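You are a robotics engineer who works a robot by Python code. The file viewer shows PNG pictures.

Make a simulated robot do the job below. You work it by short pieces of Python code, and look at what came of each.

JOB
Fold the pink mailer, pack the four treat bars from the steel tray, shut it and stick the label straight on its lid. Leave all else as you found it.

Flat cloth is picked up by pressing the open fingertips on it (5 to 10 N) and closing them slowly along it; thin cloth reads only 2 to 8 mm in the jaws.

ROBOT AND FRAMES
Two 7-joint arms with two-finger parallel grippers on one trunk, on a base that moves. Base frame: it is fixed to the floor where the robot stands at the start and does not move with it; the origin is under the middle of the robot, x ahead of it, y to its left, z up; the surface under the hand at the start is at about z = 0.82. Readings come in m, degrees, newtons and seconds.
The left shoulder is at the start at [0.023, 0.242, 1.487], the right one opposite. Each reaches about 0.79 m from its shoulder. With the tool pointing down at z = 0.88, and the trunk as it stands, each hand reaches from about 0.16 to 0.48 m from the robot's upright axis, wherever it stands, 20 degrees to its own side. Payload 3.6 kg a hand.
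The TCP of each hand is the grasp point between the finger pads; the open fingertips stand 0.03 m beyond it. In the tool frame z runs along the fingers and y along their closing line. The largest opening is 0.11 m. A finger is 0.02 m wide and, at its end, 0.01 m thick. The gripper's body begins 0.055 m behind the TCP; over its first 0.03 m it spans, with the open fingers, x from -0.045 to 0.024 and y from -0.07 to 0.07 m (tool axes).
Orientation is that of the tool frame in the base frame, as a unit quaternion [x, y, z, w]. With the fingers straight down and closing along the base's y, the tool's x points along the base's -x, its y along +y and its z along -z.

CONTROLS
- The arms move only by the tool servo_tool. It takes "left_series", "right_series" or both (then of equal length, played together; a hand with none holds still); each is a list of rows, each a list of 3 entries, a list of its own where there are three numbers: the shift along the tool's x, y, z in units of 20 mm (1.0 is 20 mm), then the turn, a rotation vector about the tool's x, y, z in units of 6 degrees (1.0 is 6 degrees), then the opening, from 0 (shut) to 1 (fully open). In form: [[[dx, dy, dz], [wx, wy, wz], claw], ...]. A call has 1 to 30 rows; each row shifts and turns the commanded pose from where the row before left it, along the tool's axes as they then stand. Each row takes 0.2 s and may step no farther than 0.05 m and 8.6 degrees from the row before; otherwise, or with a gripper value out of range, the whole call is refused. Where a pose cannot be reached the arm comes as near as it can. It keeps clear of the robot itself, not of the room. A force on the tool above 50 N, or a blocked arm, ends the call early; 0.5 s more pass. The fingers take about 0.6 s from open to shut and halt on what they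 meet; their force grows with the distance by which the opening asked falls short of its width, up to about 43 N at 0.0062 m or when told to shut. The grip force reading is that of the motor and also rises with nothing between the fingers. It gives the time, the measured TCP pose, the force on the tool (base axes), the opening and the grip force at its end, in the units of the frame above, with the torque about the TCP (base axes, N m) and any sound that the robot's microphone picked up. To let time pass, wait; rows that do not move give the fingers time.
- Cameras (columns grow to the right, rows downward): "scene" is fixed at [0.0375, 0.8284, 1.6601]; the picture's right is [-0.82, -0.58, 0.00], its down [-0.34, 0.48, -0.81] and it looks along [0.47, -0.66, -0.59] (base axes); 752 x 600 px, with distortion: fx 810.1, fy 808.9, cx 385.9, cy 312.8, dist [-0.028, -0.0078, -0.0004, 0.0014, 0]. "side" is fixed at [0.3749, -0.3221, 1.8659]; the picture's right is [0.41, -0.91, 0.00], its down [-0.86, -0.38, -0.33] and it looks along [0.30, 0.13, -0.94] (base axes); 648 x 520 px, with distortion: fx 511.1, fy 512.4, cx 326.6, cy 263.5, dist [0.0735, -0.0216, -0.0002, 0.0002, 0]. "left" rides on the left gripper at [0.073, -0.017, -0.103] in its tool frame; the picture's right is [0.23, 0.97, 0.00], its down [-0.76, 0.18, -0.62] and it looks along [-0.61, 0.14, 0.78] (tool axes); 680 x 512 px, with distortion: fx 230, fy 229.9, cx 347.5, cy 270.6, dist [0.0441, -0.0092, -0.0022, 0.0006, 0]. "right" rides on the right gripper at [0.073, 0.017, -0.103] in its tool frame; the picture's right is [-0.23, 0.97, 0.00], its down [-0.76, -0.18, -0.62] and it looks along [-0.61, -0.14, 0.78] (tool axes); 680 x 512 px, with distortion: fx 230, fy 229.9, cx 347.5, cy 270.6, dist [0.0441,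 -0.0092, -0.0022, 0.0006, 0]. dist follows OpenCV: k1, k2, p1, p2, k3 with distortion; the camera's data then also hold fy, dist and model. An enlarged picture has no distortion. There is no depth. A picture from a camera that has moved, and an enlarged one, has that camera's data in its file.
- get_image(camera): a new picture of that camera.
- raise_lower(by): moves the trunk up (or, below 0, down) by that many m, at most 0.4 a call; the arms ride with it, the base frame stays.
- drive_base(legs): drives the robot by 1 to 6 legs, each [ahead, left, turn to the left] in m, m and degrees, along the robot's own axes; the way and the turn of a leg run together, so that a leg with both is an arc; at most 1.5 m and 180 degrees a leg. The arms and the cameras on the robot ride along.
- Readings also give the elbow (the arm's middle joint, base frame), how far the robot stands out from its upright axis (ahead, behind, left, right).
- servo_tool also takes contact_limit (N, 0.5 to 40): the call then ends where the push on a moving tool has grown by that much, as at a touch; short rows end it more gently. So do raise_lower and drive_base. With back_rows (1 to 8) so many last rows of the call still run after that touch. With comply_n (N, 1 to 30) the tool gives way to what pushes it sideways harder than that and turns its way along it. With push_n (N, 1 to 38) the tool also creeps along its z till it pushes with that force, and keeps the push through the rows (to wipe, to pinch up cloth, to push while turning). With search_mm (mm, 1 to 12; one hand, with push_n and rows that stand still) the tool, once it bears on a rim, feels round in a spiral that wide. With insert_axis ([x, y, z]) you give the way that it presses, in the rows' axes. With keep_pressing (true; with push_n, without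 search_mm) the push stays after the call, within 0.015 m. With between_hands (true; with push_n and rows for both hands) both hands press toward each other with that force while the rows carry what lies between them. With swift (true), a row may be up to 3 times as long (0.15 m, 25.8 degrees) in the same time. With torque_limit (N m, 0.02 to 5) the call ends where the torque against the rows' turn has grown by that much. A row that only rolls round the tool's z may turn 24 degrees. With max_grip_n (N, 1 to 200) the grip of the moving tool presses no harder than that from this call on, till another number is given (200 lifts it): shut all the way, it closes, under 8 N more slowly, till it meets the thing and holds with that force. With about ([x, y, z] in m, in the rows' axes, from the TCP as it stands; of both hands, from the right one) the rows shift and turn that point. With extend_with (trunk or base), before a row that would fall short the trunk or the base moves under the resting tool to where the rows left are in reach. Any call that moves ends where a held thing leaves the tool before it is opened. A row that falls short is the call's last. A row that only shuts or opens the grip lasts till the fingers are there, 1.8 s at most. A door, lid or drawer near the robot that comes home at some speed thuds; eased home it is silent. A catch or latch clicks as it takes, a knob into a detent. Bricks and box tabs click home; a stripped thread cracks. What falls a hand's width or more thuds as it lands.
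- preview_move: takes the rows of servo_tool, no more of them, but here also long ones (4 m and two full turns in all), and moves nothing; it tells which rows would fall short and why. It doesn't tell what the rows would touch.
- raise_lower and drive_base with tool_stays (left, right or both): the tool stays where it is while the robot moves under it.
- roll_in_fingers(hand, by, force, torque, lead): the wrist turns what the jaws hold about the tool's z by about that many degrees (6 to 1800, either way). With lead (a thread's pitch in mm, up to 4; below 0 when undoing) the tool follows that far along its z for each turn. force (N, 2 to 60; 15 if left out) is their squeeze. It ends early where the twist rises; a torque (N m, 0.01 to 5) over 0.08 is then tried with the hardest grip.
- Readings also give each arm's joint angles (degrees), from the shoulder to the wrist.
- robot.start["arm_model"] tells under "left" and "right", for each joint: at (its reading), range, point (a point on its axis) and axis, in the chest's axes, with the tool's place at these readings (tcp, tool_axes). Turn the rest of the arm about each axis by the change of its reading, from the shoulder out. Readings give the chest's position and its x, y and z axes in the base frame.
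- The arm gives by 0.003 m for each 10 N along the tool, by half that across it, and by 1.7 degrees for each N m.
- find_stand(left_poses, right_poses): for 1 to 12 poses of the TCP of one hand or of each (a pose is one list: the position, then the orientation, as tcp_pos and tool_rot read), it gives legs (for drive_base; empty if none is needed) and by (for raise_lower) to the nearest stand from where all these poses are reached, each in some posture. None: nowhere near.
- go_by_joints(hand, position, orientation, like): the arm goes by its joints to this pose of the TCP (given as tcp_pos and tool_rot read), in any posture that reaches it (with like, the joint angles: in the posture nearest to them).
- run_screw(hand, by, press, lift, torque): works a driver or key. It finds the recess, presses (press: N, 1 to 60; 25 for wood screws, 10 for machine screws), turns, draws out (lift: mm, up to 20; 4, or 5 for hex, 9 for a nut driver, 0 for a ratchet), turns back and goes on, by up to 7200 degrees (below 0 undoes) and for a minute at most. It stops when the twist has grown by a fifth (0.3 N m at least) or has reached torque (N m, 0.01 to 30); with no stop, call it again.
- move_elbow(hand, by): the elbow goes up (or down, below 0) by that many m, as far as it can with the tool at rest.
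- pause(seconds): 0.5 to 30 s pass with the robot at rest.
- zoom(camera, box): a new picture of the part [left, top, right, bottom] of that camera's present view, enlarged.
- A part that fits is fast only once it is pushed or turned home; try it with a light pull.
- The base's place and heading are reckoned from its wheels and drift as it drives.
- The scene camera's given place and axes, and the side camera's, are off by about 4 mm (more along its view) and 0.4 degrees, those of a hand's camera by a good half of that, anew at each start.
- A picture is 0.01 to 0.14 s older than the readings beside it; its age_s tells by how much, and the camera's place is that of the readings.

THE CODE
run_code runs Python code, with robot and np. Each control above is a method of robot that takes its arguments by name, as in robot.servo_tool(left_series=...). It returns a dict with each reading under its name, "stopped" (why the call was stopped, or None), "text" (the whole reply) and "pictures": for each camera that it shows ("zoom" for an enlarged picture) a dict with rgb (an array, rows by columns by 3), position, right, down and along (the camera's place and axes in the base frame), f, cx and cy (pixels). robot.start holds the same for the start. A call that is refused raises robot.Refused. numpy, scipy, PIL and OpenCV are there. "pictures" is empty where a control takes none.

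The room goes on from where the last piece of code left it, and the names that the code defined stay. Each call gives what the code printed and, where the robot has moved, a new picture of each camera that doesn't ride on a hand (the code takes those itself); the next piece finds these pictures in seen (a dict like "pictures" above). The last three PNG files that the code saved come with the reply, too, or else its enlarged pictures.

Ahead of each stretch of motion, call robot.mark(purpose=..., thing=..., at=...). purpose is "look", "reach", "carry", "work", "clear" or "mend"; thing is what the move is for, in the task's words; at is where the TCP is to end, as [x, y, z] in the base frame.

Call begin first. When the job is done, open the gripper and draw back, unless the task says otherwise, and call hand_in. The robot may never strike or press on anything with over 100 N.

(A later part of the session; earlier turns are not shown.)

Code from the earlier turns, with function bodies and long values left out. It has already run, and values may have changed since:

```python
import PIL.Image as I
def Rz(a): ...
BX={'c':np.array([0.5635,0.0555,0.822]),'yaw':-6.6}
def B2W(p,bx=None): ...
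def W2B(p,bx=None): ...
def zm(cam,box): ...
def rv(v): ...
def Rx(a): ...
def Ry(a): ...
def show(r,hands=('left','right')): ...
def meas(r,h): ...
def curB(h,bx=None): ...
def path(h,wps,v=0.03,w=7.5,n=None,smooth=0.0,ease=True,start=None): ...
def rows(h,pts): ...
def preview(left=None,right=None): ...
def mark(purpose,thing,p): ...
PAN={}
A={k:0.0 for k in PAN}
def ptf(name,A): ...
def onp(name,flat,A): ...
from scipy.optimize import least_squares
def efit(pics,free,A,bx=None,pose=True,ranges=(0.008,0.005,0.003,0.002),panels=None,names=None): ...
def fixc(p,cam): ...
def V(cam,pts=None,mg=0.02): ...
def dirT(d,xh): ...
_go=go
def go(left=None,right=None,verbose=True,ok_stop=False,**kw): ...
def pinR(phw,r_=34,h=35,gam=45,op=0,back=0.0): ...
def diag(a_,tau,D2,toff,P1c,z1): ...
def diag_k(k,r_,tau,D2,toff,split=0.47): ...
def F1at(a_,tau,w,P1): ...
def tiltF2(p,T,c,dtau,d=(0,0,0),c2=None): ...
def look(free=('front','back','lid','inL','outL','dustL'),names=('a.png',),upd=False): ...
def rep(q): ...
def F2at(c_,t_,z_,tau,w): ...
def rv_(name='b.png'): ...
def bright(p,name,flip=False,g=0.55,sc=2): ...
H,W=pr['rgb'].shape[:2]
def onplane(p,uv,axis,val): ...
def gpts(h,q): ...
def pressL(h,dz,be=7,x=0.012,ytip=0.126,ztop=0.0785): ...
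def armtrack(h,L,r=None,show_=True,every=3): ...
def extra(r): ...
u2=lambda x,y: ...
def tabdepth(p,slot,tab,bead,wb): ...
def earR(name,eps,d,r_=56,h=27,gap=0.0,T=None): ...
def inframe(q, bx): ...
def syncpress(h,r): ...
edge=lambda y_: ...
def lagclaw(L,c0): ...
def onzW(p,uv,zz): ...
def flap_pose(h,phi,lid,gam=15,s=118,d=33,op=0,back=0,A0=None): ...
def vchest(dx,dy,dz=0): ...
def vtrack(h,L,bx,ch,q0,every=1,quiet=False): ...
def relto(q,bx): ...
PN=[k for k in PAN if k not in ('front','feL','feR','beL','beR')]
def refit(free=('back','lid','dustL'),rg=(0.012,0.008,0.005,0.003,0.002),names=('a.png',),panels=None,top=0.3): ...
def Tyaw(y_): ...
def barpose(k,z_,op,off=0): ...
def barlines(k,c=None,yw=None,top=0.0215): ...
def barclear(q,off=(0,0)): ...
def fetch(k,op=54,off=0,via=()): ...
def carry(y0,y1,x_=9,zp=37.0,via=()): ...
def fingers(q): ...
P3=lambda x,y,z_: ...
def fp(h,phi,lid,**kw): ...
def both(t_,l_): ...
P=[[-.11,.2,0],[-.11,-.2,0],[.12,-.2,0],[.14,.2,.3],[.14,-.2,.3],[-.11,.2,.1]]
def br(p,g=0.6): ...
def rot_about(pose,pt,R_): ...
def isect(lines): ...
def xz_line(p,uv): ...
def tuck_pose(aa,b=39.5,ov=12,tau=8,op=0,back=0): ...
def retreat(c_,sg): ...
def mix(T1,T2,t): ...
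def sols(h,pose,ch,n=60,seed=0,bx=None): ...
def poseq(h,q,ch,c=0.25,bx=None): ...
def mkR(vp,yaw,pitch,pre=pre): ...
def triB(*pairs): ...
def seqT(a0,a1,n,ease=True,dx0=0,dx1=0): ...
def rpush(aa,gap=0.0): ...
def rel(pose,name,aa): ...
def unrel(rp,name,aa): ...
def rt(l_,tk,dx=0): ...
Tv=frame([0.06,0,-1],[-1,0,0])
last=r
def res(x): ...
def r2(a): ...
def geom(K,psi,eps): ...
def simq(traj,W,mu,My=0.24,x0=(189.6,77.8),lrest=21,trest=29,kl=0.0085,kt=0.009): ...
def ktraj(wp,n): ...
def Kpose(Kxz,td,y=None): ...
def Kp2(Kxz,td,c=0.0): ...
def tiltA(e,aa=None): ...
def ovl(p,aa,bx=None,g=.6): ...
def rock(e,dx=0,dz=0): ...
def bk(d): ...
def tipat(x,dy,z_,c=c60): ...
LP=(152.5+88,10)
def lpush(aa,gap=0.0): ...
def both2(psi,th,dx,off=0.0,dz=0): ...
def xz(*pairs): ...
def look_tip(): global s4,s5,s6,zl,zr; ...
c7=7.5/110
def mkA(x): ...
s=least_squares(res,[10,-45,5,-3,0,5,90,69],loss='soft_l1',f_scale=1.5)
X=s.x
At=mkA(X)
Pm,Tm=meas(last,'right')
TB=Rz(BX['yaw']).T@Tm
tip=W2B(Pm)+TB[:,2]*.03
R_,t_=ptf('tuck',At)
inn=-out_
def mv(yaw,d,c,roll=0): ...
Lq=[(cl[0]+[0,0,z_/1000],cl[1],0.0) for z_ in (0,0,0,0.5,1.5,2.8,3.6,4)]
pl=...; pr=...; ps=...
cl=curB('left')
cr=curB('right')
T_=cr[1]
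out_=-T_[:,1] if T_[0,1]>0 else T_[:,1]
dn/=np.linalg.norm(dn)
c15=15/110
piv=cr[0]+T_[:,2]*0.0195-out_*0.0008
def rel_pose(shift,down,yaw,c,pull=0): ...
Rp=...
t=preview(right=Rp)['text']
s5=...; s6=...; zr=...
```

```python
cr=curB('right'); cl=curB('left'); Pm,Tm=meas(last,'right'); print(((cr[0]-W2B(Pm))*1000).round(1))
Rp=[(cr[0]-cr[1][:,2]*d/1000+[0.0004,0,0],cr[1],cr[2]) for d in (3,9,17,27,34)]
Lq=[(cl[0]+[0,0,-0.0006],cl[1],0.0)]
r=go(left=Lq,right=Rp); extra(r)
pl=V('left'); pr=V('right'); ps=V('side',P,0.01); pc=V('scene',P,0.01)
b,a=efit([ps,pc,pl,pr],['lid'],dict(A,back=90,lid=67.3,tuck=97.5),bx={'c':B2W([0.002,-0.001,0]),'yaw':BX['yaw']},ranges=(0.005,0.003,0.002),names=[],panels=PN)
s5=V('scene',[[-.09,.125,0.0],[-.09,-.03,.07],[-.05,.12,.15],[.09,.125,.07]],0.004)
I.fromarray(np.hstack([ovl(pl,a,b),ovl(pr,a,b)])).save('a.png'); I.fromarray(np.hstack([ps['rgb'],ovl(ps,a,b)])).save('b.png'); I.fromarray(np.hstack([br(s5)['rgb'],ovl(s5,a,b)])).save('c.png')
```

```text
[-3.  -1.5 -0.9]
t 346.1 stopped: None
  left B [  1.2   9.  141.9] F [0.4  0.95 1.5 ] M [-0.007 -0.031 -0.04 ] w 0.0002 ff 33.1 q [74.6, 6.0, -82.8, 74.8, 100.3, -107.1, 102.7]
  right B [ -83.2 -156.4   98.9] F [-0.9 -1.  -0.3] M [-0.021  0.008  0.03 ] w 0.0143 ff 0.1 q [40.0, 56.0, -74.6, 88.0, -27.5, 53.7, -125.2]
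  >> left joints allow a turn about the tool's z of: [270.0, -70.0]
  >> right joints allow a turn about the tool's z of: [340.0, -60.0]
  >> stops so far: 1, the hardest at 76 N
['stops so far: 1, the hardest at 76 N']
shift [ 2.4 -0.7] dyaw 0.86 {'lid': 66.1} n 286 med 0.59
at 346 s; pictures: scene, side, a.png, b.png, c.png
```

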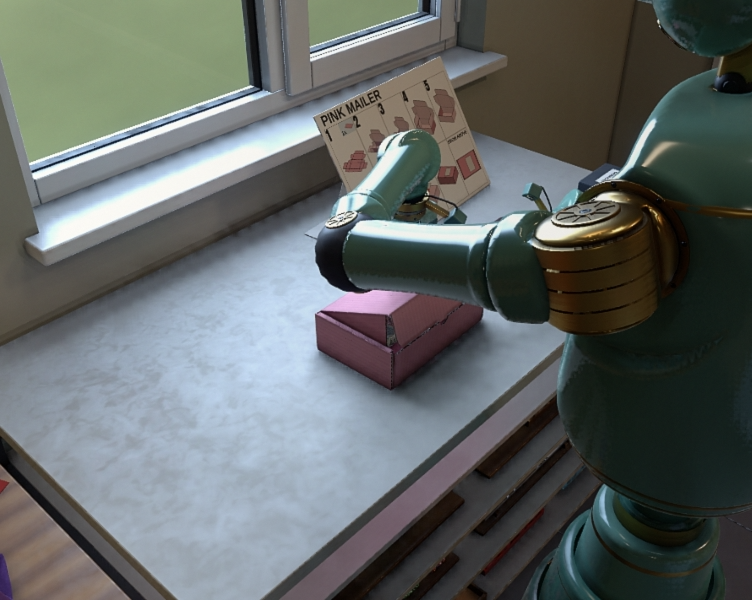

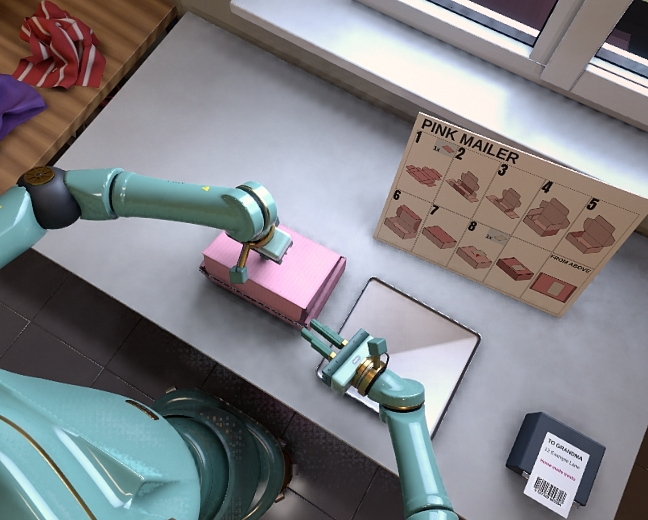

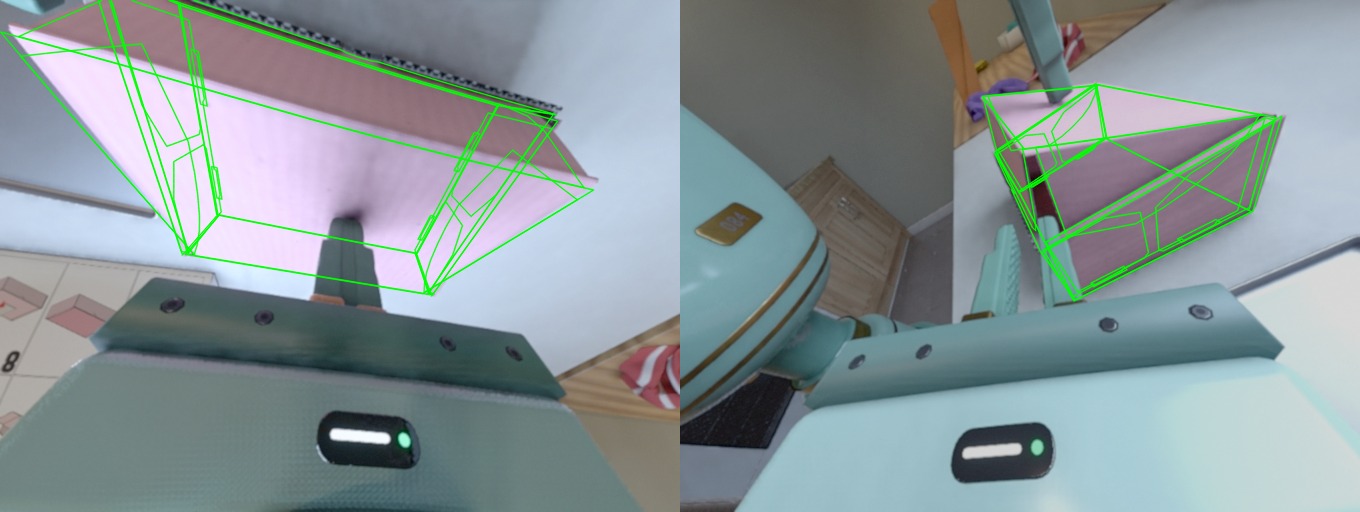

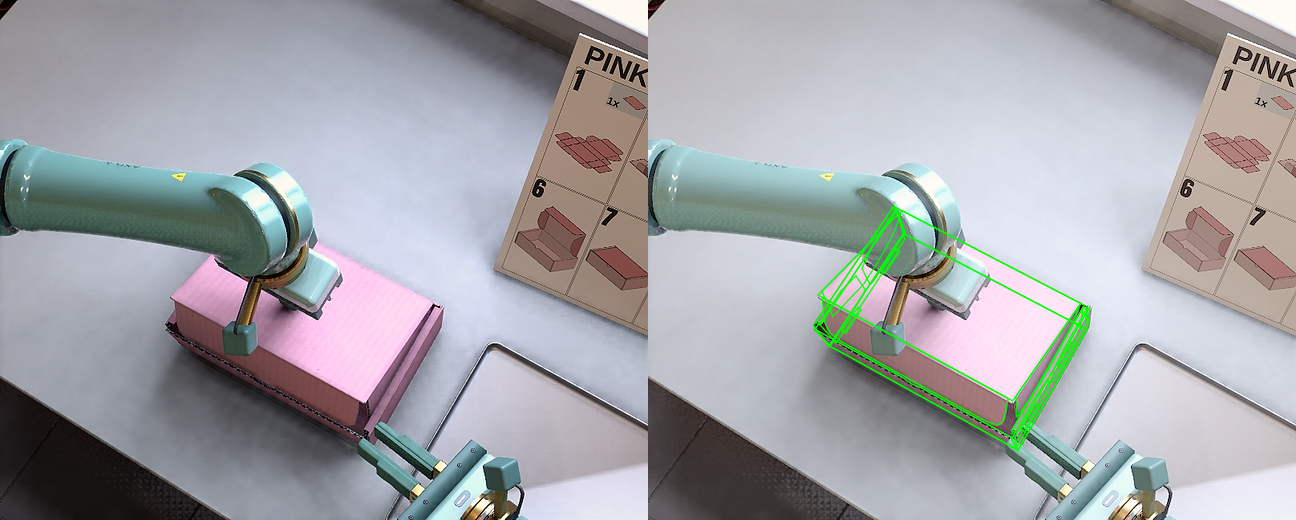

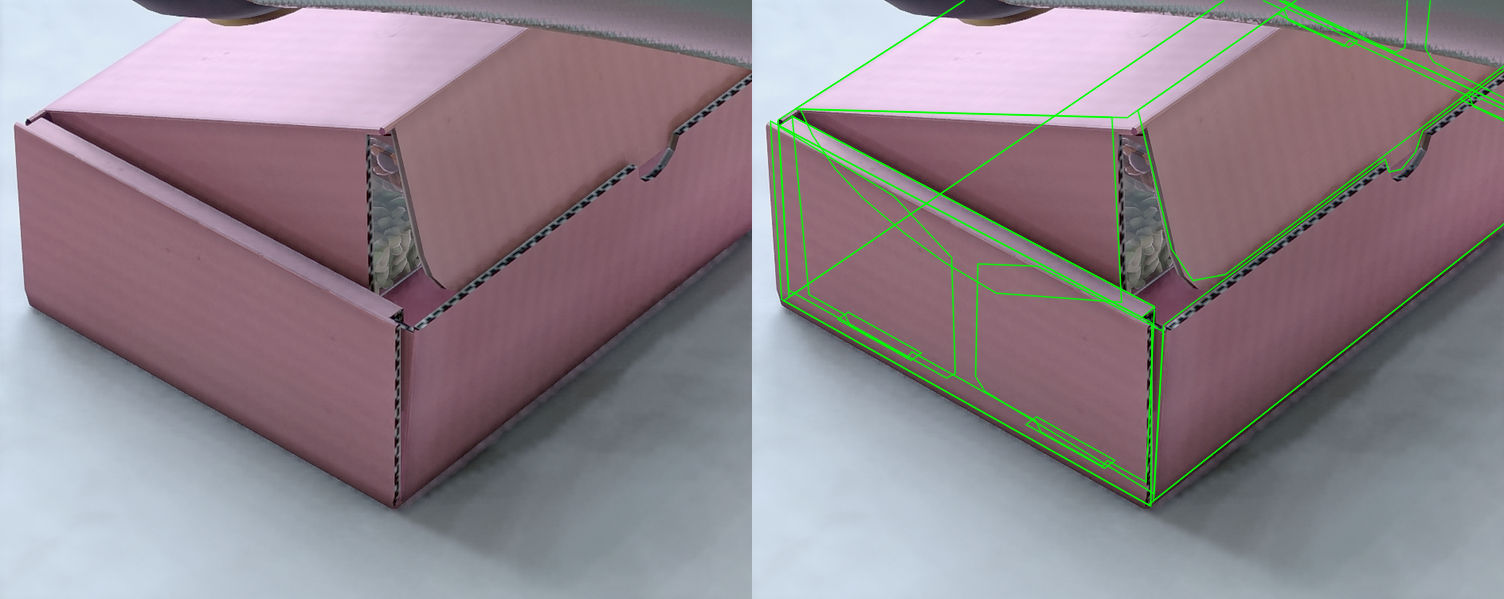

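```python
import inspect
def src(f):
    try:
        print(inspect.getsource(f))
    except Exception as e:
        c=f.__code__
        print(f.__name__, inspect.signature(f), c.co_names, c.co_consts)
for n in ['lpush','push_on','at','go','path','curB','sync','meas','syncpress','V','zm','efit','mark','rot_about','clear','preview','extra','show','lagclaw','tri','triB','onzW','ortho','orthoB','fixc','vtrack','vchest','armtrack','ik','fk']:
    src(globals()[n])
print(A); print(BX); print(b); print(a)
```

```text
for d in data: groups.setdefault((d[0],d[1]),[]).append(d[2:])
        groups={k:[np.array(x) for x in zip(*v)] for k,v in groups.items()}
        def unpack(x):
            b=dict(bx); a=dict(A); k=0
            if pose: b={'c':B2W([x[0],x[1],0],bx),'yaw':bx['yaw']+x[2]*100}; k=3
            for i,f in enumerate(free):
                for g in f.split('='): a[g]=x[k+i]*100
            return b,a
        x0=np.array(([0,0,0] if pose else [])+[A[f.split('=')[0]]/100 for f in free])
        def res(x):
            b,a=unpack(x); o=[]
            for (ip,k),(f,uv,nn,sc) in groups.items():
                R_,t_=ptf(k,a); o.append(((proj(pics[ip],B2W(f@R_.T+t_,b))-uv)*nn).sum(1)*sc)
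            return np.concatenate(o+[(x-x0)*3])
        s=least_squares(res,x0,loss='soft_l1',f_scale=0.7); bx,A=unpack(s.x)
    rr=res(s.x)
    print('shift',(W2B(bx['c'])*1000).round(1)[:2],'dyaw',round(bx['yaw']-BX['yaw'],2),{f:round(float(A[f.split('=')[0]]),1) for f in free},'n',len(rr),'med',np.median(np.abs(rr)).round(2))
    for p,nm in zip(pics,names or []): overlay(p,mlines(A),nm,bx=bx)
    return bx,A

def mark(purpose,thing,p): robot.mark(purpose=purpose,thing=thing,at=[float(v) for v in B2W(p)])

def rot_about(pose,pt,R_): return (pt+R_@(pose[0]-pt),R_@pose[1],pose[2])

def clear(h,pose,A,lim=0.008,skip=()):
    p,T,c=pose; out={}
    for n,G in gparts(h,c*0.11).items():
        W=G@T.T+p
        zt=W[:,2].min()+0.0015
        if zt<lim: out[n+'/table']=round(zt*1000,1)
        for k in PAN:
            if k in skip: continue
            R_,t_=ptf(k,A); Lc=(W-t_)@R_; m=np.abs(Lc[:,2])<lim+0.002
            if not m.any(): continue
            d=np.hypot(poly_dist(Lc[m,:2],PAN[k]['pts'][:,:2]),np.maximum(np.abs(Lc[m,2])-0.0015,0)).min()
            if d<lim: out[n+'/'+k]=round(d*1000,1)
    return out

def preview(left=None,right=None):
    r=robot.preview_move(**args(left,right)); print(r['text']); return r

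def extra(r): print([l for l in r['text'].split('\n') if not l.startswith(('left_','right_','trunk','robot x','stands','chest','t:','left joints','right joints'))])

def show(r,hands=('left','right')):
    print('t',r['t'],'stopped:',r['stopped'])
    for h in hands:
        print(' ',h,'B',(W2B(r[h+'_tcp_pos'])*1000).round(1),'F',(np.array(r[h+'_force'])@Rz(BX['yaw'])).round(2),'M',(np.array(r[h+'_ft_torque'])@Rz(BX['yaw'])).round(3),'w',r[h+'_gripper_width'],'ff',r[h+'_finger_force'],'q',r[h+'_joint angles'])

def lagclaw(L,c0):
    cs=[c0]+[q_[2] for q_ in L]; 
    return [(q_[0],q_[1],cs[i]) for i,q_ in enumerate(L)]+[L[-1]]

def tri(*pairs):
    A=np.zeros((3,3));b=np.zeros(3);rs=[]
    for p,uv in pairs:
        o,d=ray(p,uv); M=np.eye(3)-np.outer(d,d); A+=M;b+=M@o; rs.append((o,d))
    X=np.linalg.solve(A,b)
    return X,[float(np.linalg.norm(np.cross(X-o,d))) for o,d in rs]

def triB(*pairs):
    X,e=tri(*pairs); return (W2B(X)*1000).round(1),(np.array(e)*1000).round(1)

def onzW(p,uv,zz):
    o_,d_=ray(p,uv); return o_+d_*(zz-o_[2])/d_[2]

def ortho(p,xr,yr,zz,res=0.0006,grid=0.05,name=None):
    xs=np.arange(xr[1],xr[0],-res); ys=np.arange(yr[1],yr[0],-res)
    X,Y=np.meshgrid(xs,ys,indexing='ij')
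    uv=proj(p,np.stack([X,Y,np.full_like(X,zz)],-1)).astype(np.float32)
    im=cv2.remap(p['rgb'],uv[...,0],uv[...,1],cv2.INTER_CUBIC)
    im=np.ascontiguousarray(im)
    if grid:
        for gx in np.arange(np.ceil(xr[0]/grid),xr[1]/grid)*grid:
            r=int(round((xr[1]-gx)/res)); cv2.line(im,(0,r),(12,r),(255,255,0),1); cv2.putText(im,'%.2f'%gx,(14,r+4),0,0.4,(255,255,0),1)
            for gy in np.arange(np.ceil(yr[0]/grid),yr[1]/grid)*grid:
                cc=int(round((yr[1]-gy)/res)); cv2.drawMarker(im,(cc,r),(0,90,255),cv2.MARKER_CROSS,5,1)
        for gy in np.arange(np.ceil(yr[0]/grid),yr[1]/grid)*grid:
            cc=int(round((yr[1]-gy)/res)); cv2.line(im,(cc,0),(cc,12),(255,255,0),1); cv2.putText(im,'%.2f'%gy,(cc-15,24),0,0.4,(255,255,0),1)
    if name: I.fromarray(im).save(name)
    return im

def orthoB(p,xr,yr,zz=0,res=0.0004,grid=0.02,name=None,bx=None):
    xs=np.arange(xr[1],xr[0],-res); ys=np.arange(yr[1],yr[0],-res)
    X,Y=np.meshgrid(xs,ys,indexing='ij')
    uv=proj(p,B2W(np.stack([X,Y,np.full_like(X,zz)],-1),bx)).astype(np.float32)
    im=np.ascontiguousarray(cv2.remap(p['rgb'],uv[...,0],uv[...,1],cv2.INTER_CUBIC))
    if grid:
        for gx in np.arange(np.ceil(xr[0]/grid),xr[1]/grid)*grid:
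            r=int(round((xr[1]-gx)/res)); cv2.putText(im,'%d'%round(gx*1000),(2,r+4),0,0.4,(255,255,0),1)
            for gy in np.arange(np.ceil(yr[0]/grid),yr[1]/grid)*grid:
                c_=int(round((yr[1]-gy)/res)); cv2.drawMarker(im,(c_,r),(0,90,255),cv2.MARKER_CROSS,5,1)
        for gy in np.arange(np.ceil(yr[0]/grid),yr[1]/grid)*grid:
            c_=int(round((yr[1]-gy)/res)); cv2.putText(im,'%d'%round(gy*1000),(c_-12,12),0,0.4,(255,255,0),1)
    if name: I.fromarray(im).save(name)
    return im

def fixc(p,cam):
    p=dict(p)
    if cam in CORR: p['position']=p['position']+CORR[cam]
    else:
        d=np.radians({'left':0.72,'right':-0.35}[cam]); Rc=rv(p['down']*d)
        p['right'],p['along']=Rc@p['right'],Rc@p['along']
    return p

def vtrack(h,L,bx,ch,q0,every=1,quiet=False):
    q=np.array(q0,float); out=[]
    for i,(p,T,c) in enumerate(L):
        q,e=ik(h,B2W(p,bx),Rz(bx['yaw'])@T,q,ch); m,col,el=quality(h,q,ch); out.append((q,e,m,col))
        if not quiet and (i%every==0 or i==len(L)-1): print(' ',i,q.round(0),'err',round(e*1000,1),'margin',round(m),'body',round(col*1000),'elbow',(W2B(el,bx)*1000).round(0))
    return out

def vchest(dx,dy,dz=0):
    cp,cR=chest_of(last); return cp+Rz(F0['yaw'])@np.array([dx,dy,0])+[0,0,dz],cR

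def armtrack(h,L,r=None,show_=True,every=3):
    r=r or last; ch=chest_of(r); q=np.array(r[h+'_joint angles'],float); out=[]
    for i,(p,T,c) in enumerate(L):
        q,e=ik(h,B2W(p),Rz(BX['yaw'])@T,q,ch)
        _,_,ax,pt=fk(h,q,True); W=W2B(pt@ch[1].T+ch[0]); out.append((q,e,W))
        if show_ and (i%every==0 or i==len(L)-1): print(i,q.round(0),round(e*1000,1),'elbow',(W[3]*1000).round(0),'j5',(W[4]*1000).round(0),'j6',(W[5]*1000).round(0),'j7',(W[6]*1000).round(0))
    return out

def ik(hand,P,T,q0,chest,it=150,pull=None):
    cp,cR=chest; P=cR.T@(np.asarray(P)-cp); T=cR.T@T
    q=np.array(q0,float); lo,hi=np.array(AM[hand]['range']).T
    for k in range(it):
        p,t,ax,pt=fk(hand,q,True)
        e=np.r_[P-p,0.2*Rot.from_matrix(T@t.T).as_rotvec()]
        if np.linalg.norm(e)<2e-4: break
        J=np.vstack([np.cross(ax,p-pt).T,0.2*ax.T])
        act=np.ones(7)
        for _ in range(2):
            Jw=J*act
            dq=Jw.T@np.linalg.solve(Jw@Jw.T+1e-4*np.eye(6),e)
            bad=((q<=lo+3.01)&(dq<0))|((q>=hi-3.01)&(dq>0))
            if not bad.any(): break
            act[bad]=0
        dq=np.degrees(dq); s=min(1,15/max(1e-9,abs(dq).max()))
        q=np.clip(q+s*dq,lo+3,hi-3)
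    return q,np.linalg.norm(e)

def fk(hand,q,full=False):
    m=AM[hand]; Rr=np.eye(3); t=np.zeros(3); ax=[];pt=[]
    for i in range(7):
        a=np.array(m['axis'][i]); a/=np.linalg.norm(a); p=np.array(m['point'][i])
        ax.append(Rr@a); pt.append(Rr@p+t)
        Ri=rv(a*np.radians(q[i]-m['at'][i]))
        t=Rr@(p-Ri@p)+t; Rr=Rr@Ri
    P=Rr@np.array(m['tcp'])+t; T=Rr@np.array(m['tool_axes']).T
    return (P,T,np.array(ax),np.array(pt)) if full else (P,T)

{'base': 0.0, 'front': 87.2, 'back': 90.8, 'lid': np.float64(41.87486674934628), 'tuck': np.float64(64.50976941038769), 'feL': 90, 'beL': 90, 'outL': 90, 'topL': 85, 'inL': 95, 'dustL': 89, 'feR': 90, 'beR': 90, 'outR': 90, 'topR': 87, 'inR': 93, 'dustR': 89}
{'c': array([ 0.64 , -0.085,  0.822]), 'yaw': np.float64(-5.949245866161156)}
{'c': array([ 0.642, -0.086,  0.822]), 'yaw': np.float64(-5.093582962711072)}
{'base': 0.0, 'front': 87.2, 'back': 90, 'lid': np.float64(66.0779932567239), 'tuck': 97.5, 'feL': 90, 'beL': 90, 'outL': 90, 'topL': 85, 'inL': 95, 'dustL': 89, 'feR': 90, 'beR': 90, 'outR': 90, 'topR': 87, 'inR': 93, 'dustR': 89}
at 346 s; pictures: none, as the robot has not moved
```

```python
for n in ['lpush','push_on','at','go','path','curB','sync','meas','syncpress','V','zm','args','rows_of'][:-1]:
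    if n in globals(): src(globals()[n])
print(H, LP, Tv, P)
for h in ('left','right'): print(h,curB(h))
```

```text
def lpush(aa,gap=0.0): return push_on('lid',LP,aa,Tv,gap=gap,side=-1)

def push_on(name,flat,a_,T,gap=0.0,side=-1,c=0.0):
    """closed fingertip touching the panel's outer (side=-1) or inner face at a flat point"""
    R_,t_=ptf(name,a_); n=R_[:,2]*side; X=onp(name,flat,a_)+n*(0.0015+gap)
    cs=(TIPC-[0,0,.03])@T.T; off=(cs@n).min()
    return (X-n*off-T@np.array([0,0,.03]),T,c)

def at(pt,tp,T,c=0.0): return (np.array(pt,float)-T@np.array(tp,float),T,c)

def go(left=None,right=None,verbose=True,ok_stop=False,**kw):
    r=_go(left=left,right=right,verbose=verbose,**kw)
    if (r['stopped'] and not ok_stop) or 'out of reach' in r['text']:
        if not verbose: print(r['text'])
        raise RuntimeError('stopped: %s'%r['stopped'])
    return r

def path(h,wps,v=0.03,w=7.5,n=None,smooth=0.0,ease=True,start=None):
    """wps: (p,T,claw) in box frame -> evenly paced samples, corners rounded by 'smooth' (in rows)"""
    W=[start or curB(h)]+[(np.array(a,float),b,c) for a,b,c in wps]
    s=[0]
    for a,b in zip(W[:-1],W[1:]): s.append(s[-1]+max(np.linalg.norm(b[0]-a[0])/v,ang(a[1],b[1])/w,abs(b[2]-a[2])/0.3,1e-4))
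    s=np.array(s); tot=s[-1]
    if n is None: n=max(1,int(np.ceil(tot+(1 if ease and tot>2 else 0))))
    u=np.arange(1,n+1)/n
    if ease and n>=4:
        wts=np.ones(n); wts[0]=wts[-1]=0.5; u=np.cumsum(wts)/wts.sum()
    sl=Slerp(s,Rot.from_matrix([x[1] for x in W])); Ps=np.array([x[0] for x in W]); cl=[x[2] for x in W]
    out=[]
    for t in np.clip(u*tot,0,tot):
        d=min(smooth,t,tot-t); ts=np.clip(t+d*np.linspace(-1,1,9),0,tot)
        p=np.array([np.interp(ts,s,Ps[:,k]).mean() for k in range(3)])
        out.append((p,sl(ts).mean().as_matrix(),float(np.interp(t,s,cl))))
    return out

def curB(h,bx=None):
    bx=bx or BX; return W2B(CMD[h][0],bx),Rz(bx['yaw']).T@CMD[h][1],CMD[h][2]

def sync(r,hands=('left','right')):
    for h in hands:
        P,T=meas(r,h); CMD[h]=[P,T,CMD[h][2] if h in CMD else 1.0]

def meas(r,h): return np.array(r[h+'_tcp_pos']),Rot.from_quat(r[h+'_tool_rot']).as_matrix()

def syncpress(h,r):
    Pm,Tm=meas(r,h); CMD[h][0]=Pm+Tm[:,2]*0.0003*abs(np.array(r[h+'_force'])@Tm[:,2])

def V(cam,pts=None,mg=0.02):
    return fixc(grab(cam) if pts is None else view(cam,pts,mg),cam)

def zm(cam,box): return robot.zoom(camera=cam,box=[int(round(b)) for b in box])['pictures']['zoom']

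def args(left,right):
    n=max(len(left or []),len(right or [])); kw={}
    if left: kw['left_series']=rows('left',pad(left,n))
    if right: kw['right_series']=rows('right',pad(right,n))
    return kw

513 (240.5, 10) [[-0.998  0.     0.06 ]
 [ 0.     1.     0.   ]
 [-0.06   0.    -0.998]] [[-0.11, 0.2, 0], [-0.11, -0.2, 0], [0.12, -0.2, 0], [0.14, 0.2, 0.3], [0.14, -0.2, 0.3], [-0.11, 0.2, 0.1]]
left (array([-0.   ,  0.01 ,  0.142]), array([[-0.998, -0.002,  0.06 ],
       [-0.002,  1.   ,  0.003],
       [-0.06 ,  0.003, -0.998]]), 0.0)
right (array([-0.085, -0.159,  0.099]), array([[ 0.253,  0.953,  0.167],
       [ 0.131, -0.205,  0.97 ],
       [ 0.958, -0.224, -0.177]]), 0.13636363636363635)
at 346 s; pictures: none, as the robot has not moved
```

```python
pS=V('scene',P); pD=V('side',P); pL=V('left'); pR=V('right')
bright(pS,'s.png',1.0,1); bright(pD,'d.png',1.0,1); bright(pR,'r.png',1.0,1.5)
show(last)
```

```text
t 346.1 stopped: None
  left B [  1.2   9.  141.9] F [0.4  0.95 1.5 ] M [-0.007 -0.031 -0.04 ] w 0.0002 ff 33.1 q [74.6, 6.0, -82.8, 74.8, 100.3, -107.1, 102.7]
  right B [ -83.2 -156.4   98.9] F [-0.9 -1.  -0.3] M [-0.021  0.008  0.03 ] w 0.0143 ff 0.1 q [40.0, 56.0, -74.6, 88.0, -27.5, 53.7, -125.2]
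at 346 s; pictures: s.png, d.png, r.png
```

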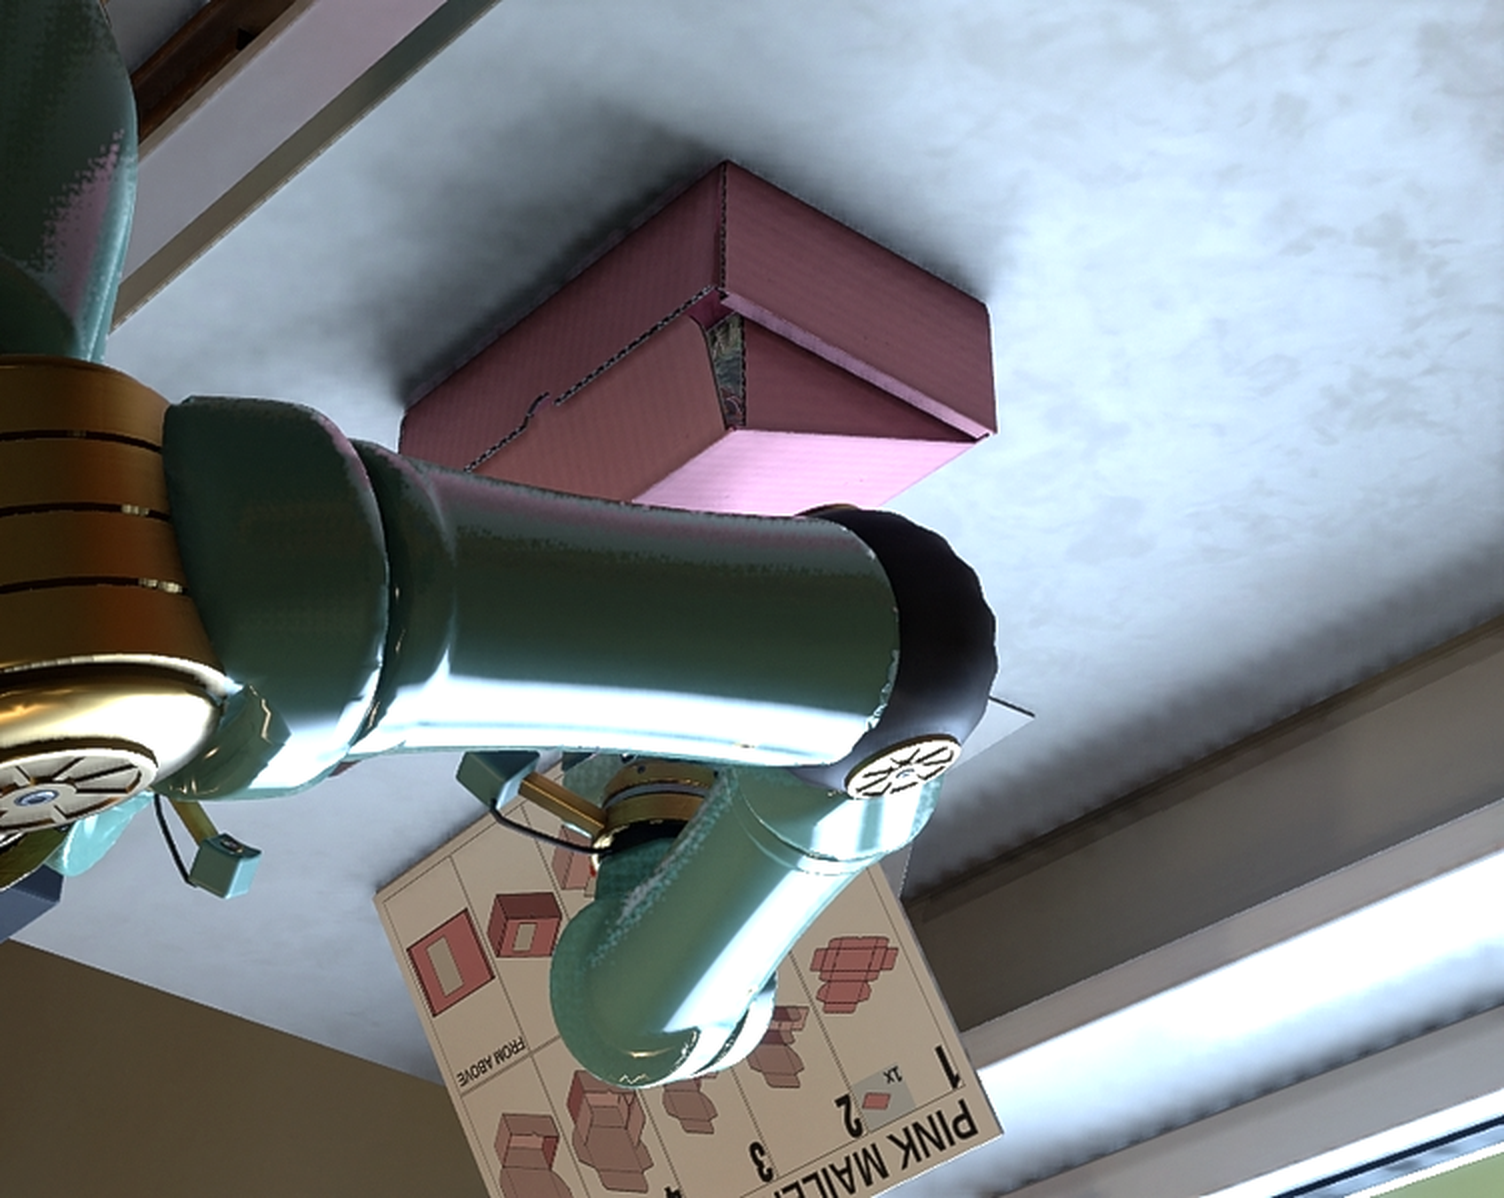

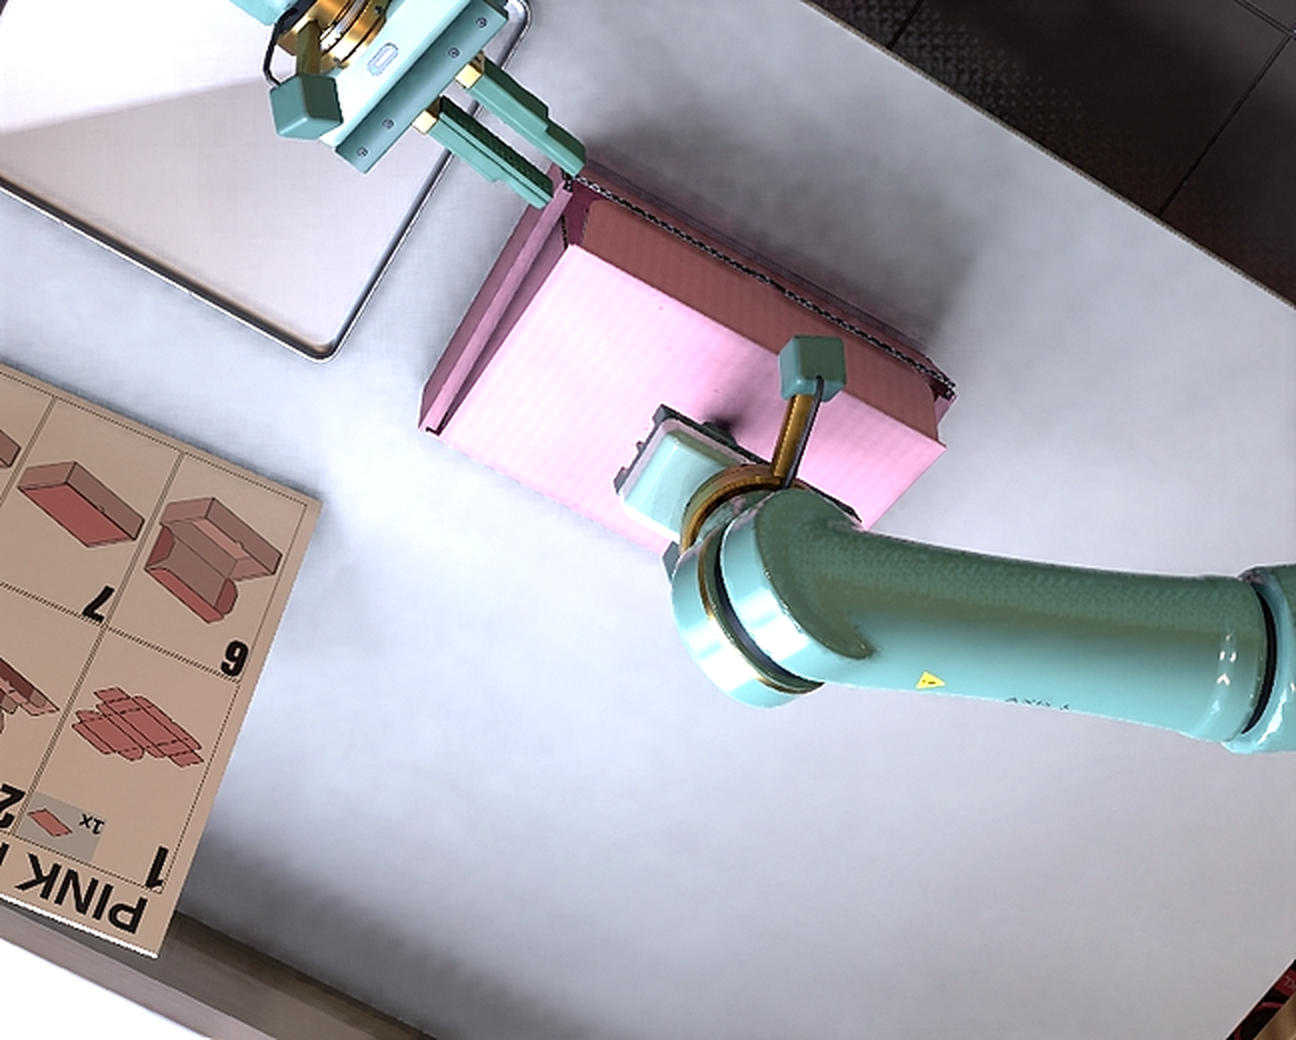

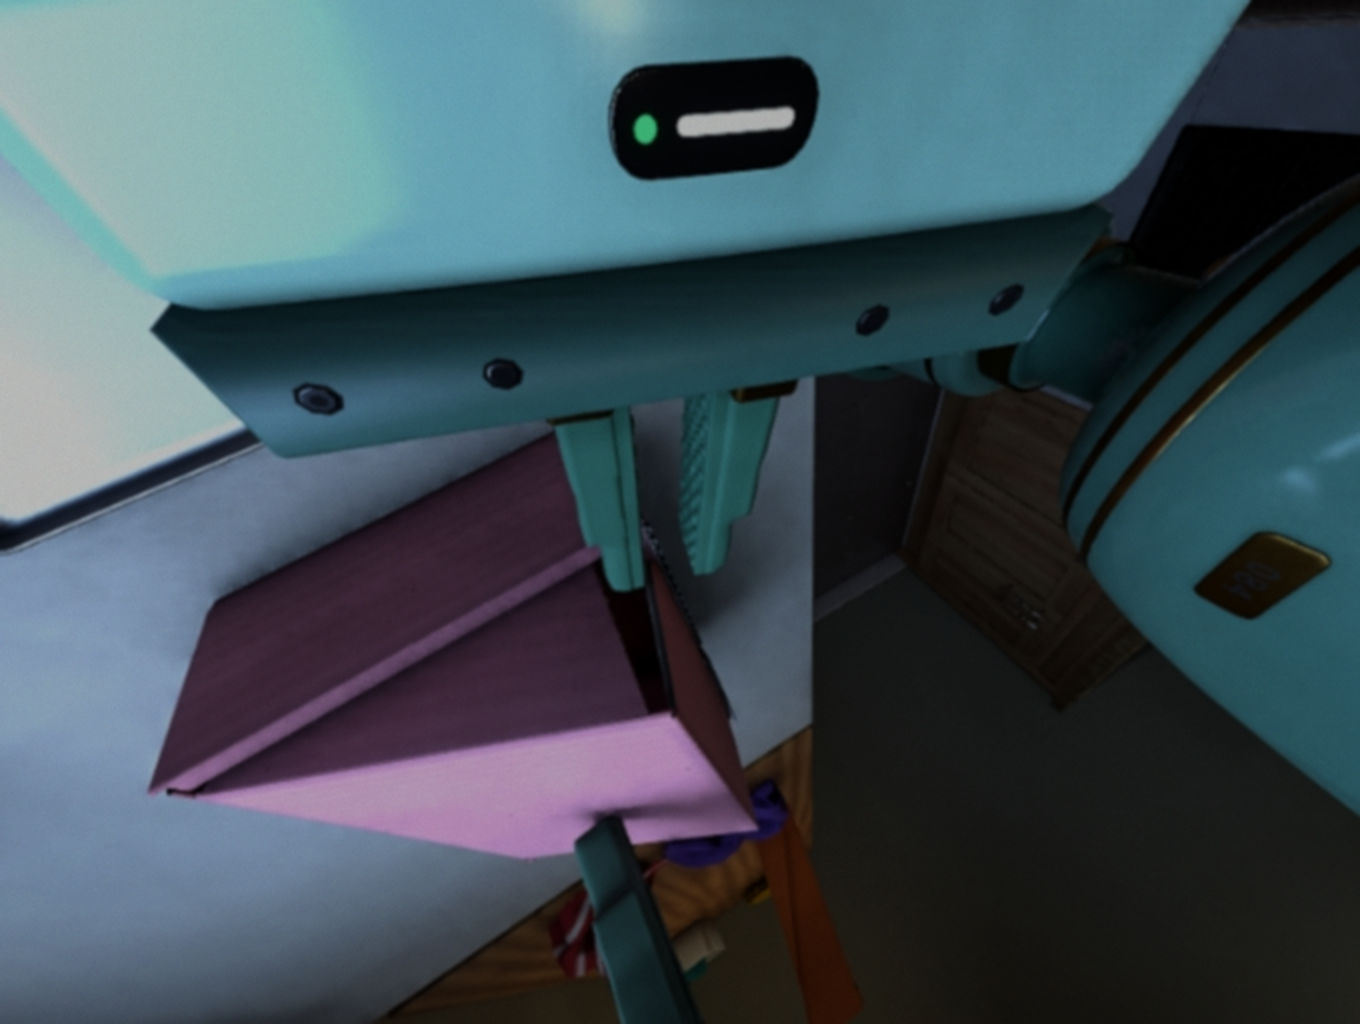

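```python
BX=dict(b); A=dict(a); A['lid']=67.5; A['tuck']=98
print((curB('left')[0]*1000).round(1), W2B(last['left_tcp_pos'])*1000)
for l in (67.5,70,75,80,85,90,92):
    aa=dict(A); aa['lid']=l; print(l,(lpush(aa)[0]*1000).round(1), (onp('lid',(152.5+154,0),aa)*1000).round(1))
print(PAN['lid']['pts'] if 'pts' in PAN['lid'] else PAN['lid'])
print(PAN['tuck']['pts'])
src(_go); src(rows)
```

```text
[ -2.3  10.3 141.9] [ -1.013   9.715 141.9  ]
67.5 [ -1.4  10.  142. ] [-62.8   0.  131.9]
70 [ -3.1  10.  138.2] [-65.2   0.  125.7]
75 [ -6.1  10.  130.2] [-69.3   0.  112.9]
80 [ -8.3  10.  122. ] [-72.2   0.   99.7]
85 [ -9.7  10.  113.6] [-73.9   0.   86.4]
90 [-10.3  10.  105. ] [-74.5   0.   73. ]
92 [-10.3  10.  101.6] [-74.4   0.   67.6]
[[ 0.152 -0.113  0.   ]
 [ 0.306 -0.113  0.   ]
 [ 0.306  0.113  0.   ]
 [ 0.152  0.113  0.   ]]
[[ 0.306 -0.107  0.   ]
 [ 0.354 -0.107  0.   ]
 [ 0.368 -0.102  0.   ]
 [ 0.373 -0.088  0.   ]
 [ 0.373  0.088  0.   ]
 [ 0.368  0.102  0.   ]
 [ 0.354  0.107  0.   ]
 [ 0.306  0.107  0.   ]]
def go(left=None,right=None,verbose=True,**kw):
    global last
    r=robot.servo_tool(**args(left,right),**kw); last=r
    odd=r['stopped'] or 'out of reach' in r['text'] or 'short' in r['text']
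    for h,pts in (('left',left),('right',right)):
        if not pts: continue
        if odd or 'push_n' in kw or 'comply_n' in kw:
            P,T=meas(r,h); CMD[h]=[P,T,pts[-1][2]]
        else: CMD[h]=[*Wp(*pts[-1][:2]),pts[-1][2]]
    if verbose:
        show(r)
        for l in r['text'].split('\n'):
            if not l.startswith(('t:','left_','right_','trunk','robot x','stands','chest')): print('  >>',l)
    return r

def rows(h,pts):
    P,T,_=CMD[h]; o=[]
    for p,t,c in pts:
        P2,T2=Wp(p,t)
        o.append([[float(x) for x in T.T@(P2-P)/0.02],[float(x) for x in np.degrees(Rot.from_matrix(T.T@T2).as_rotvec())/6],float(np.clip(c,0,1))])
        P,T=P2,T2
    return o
at 346 s; pictures: none, as the robot has not moved
```

```python
L=[]
for l in (70,73,76,79,82,85,87.5,90,91.5,93):
    aa=dict(A); aa['lid']=l; p_,T_,c_=lpush(aa); L.append((p_+[-0.0008,0,0],T_,c_))
pr,Tr,cr=curB('right')
Rr_=path('right',[(pr+[0.0,-0.03,0.022],Tr,cr)],n=len(L))
mark('work','mailer lid (press it shut)',L[-1][0])
r=go(left=L,right=Rr_,contact_limit=8,ok_stop=True)
pS=V('scene',P); pD=V('side',P); pR=V('right')
bright(pS,'s.png',1.0,1); bright(pD,'d.png',1.0,1); bright(pR,'r.png',1.0,1.5)
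```

```text
t 349.2 stopped: None
  left B [-10.3  10.1 101.4] F [-1.02  1.31  7.2 ] M [ 0.037  0.033 -0.01 ] w 0.0002 ff 32.9 q [70.2, 5.8, -84.1, 73.8, 94.2, -102.3, 101.4]
  right B [ -88.6 -186.1  120.4] F [0.65 0.56 0.1 ] M [-0.019 -0.012 -0.02 ] w 0.0143 ff 0.0 q [41.0, 60.5, -73.4, 89.1, -28.3, 58.0, -124.8]
  >> left joints allow a turn about the tool's z of: [270.0, -70.0]
  >> right joints allow a turn about the tool's z of: [330.0, -60.0]
  >> stops so far: 1, the hardest at 76 N
at 349 s; pictures: scene, side, s.png, d.png, r.png
```

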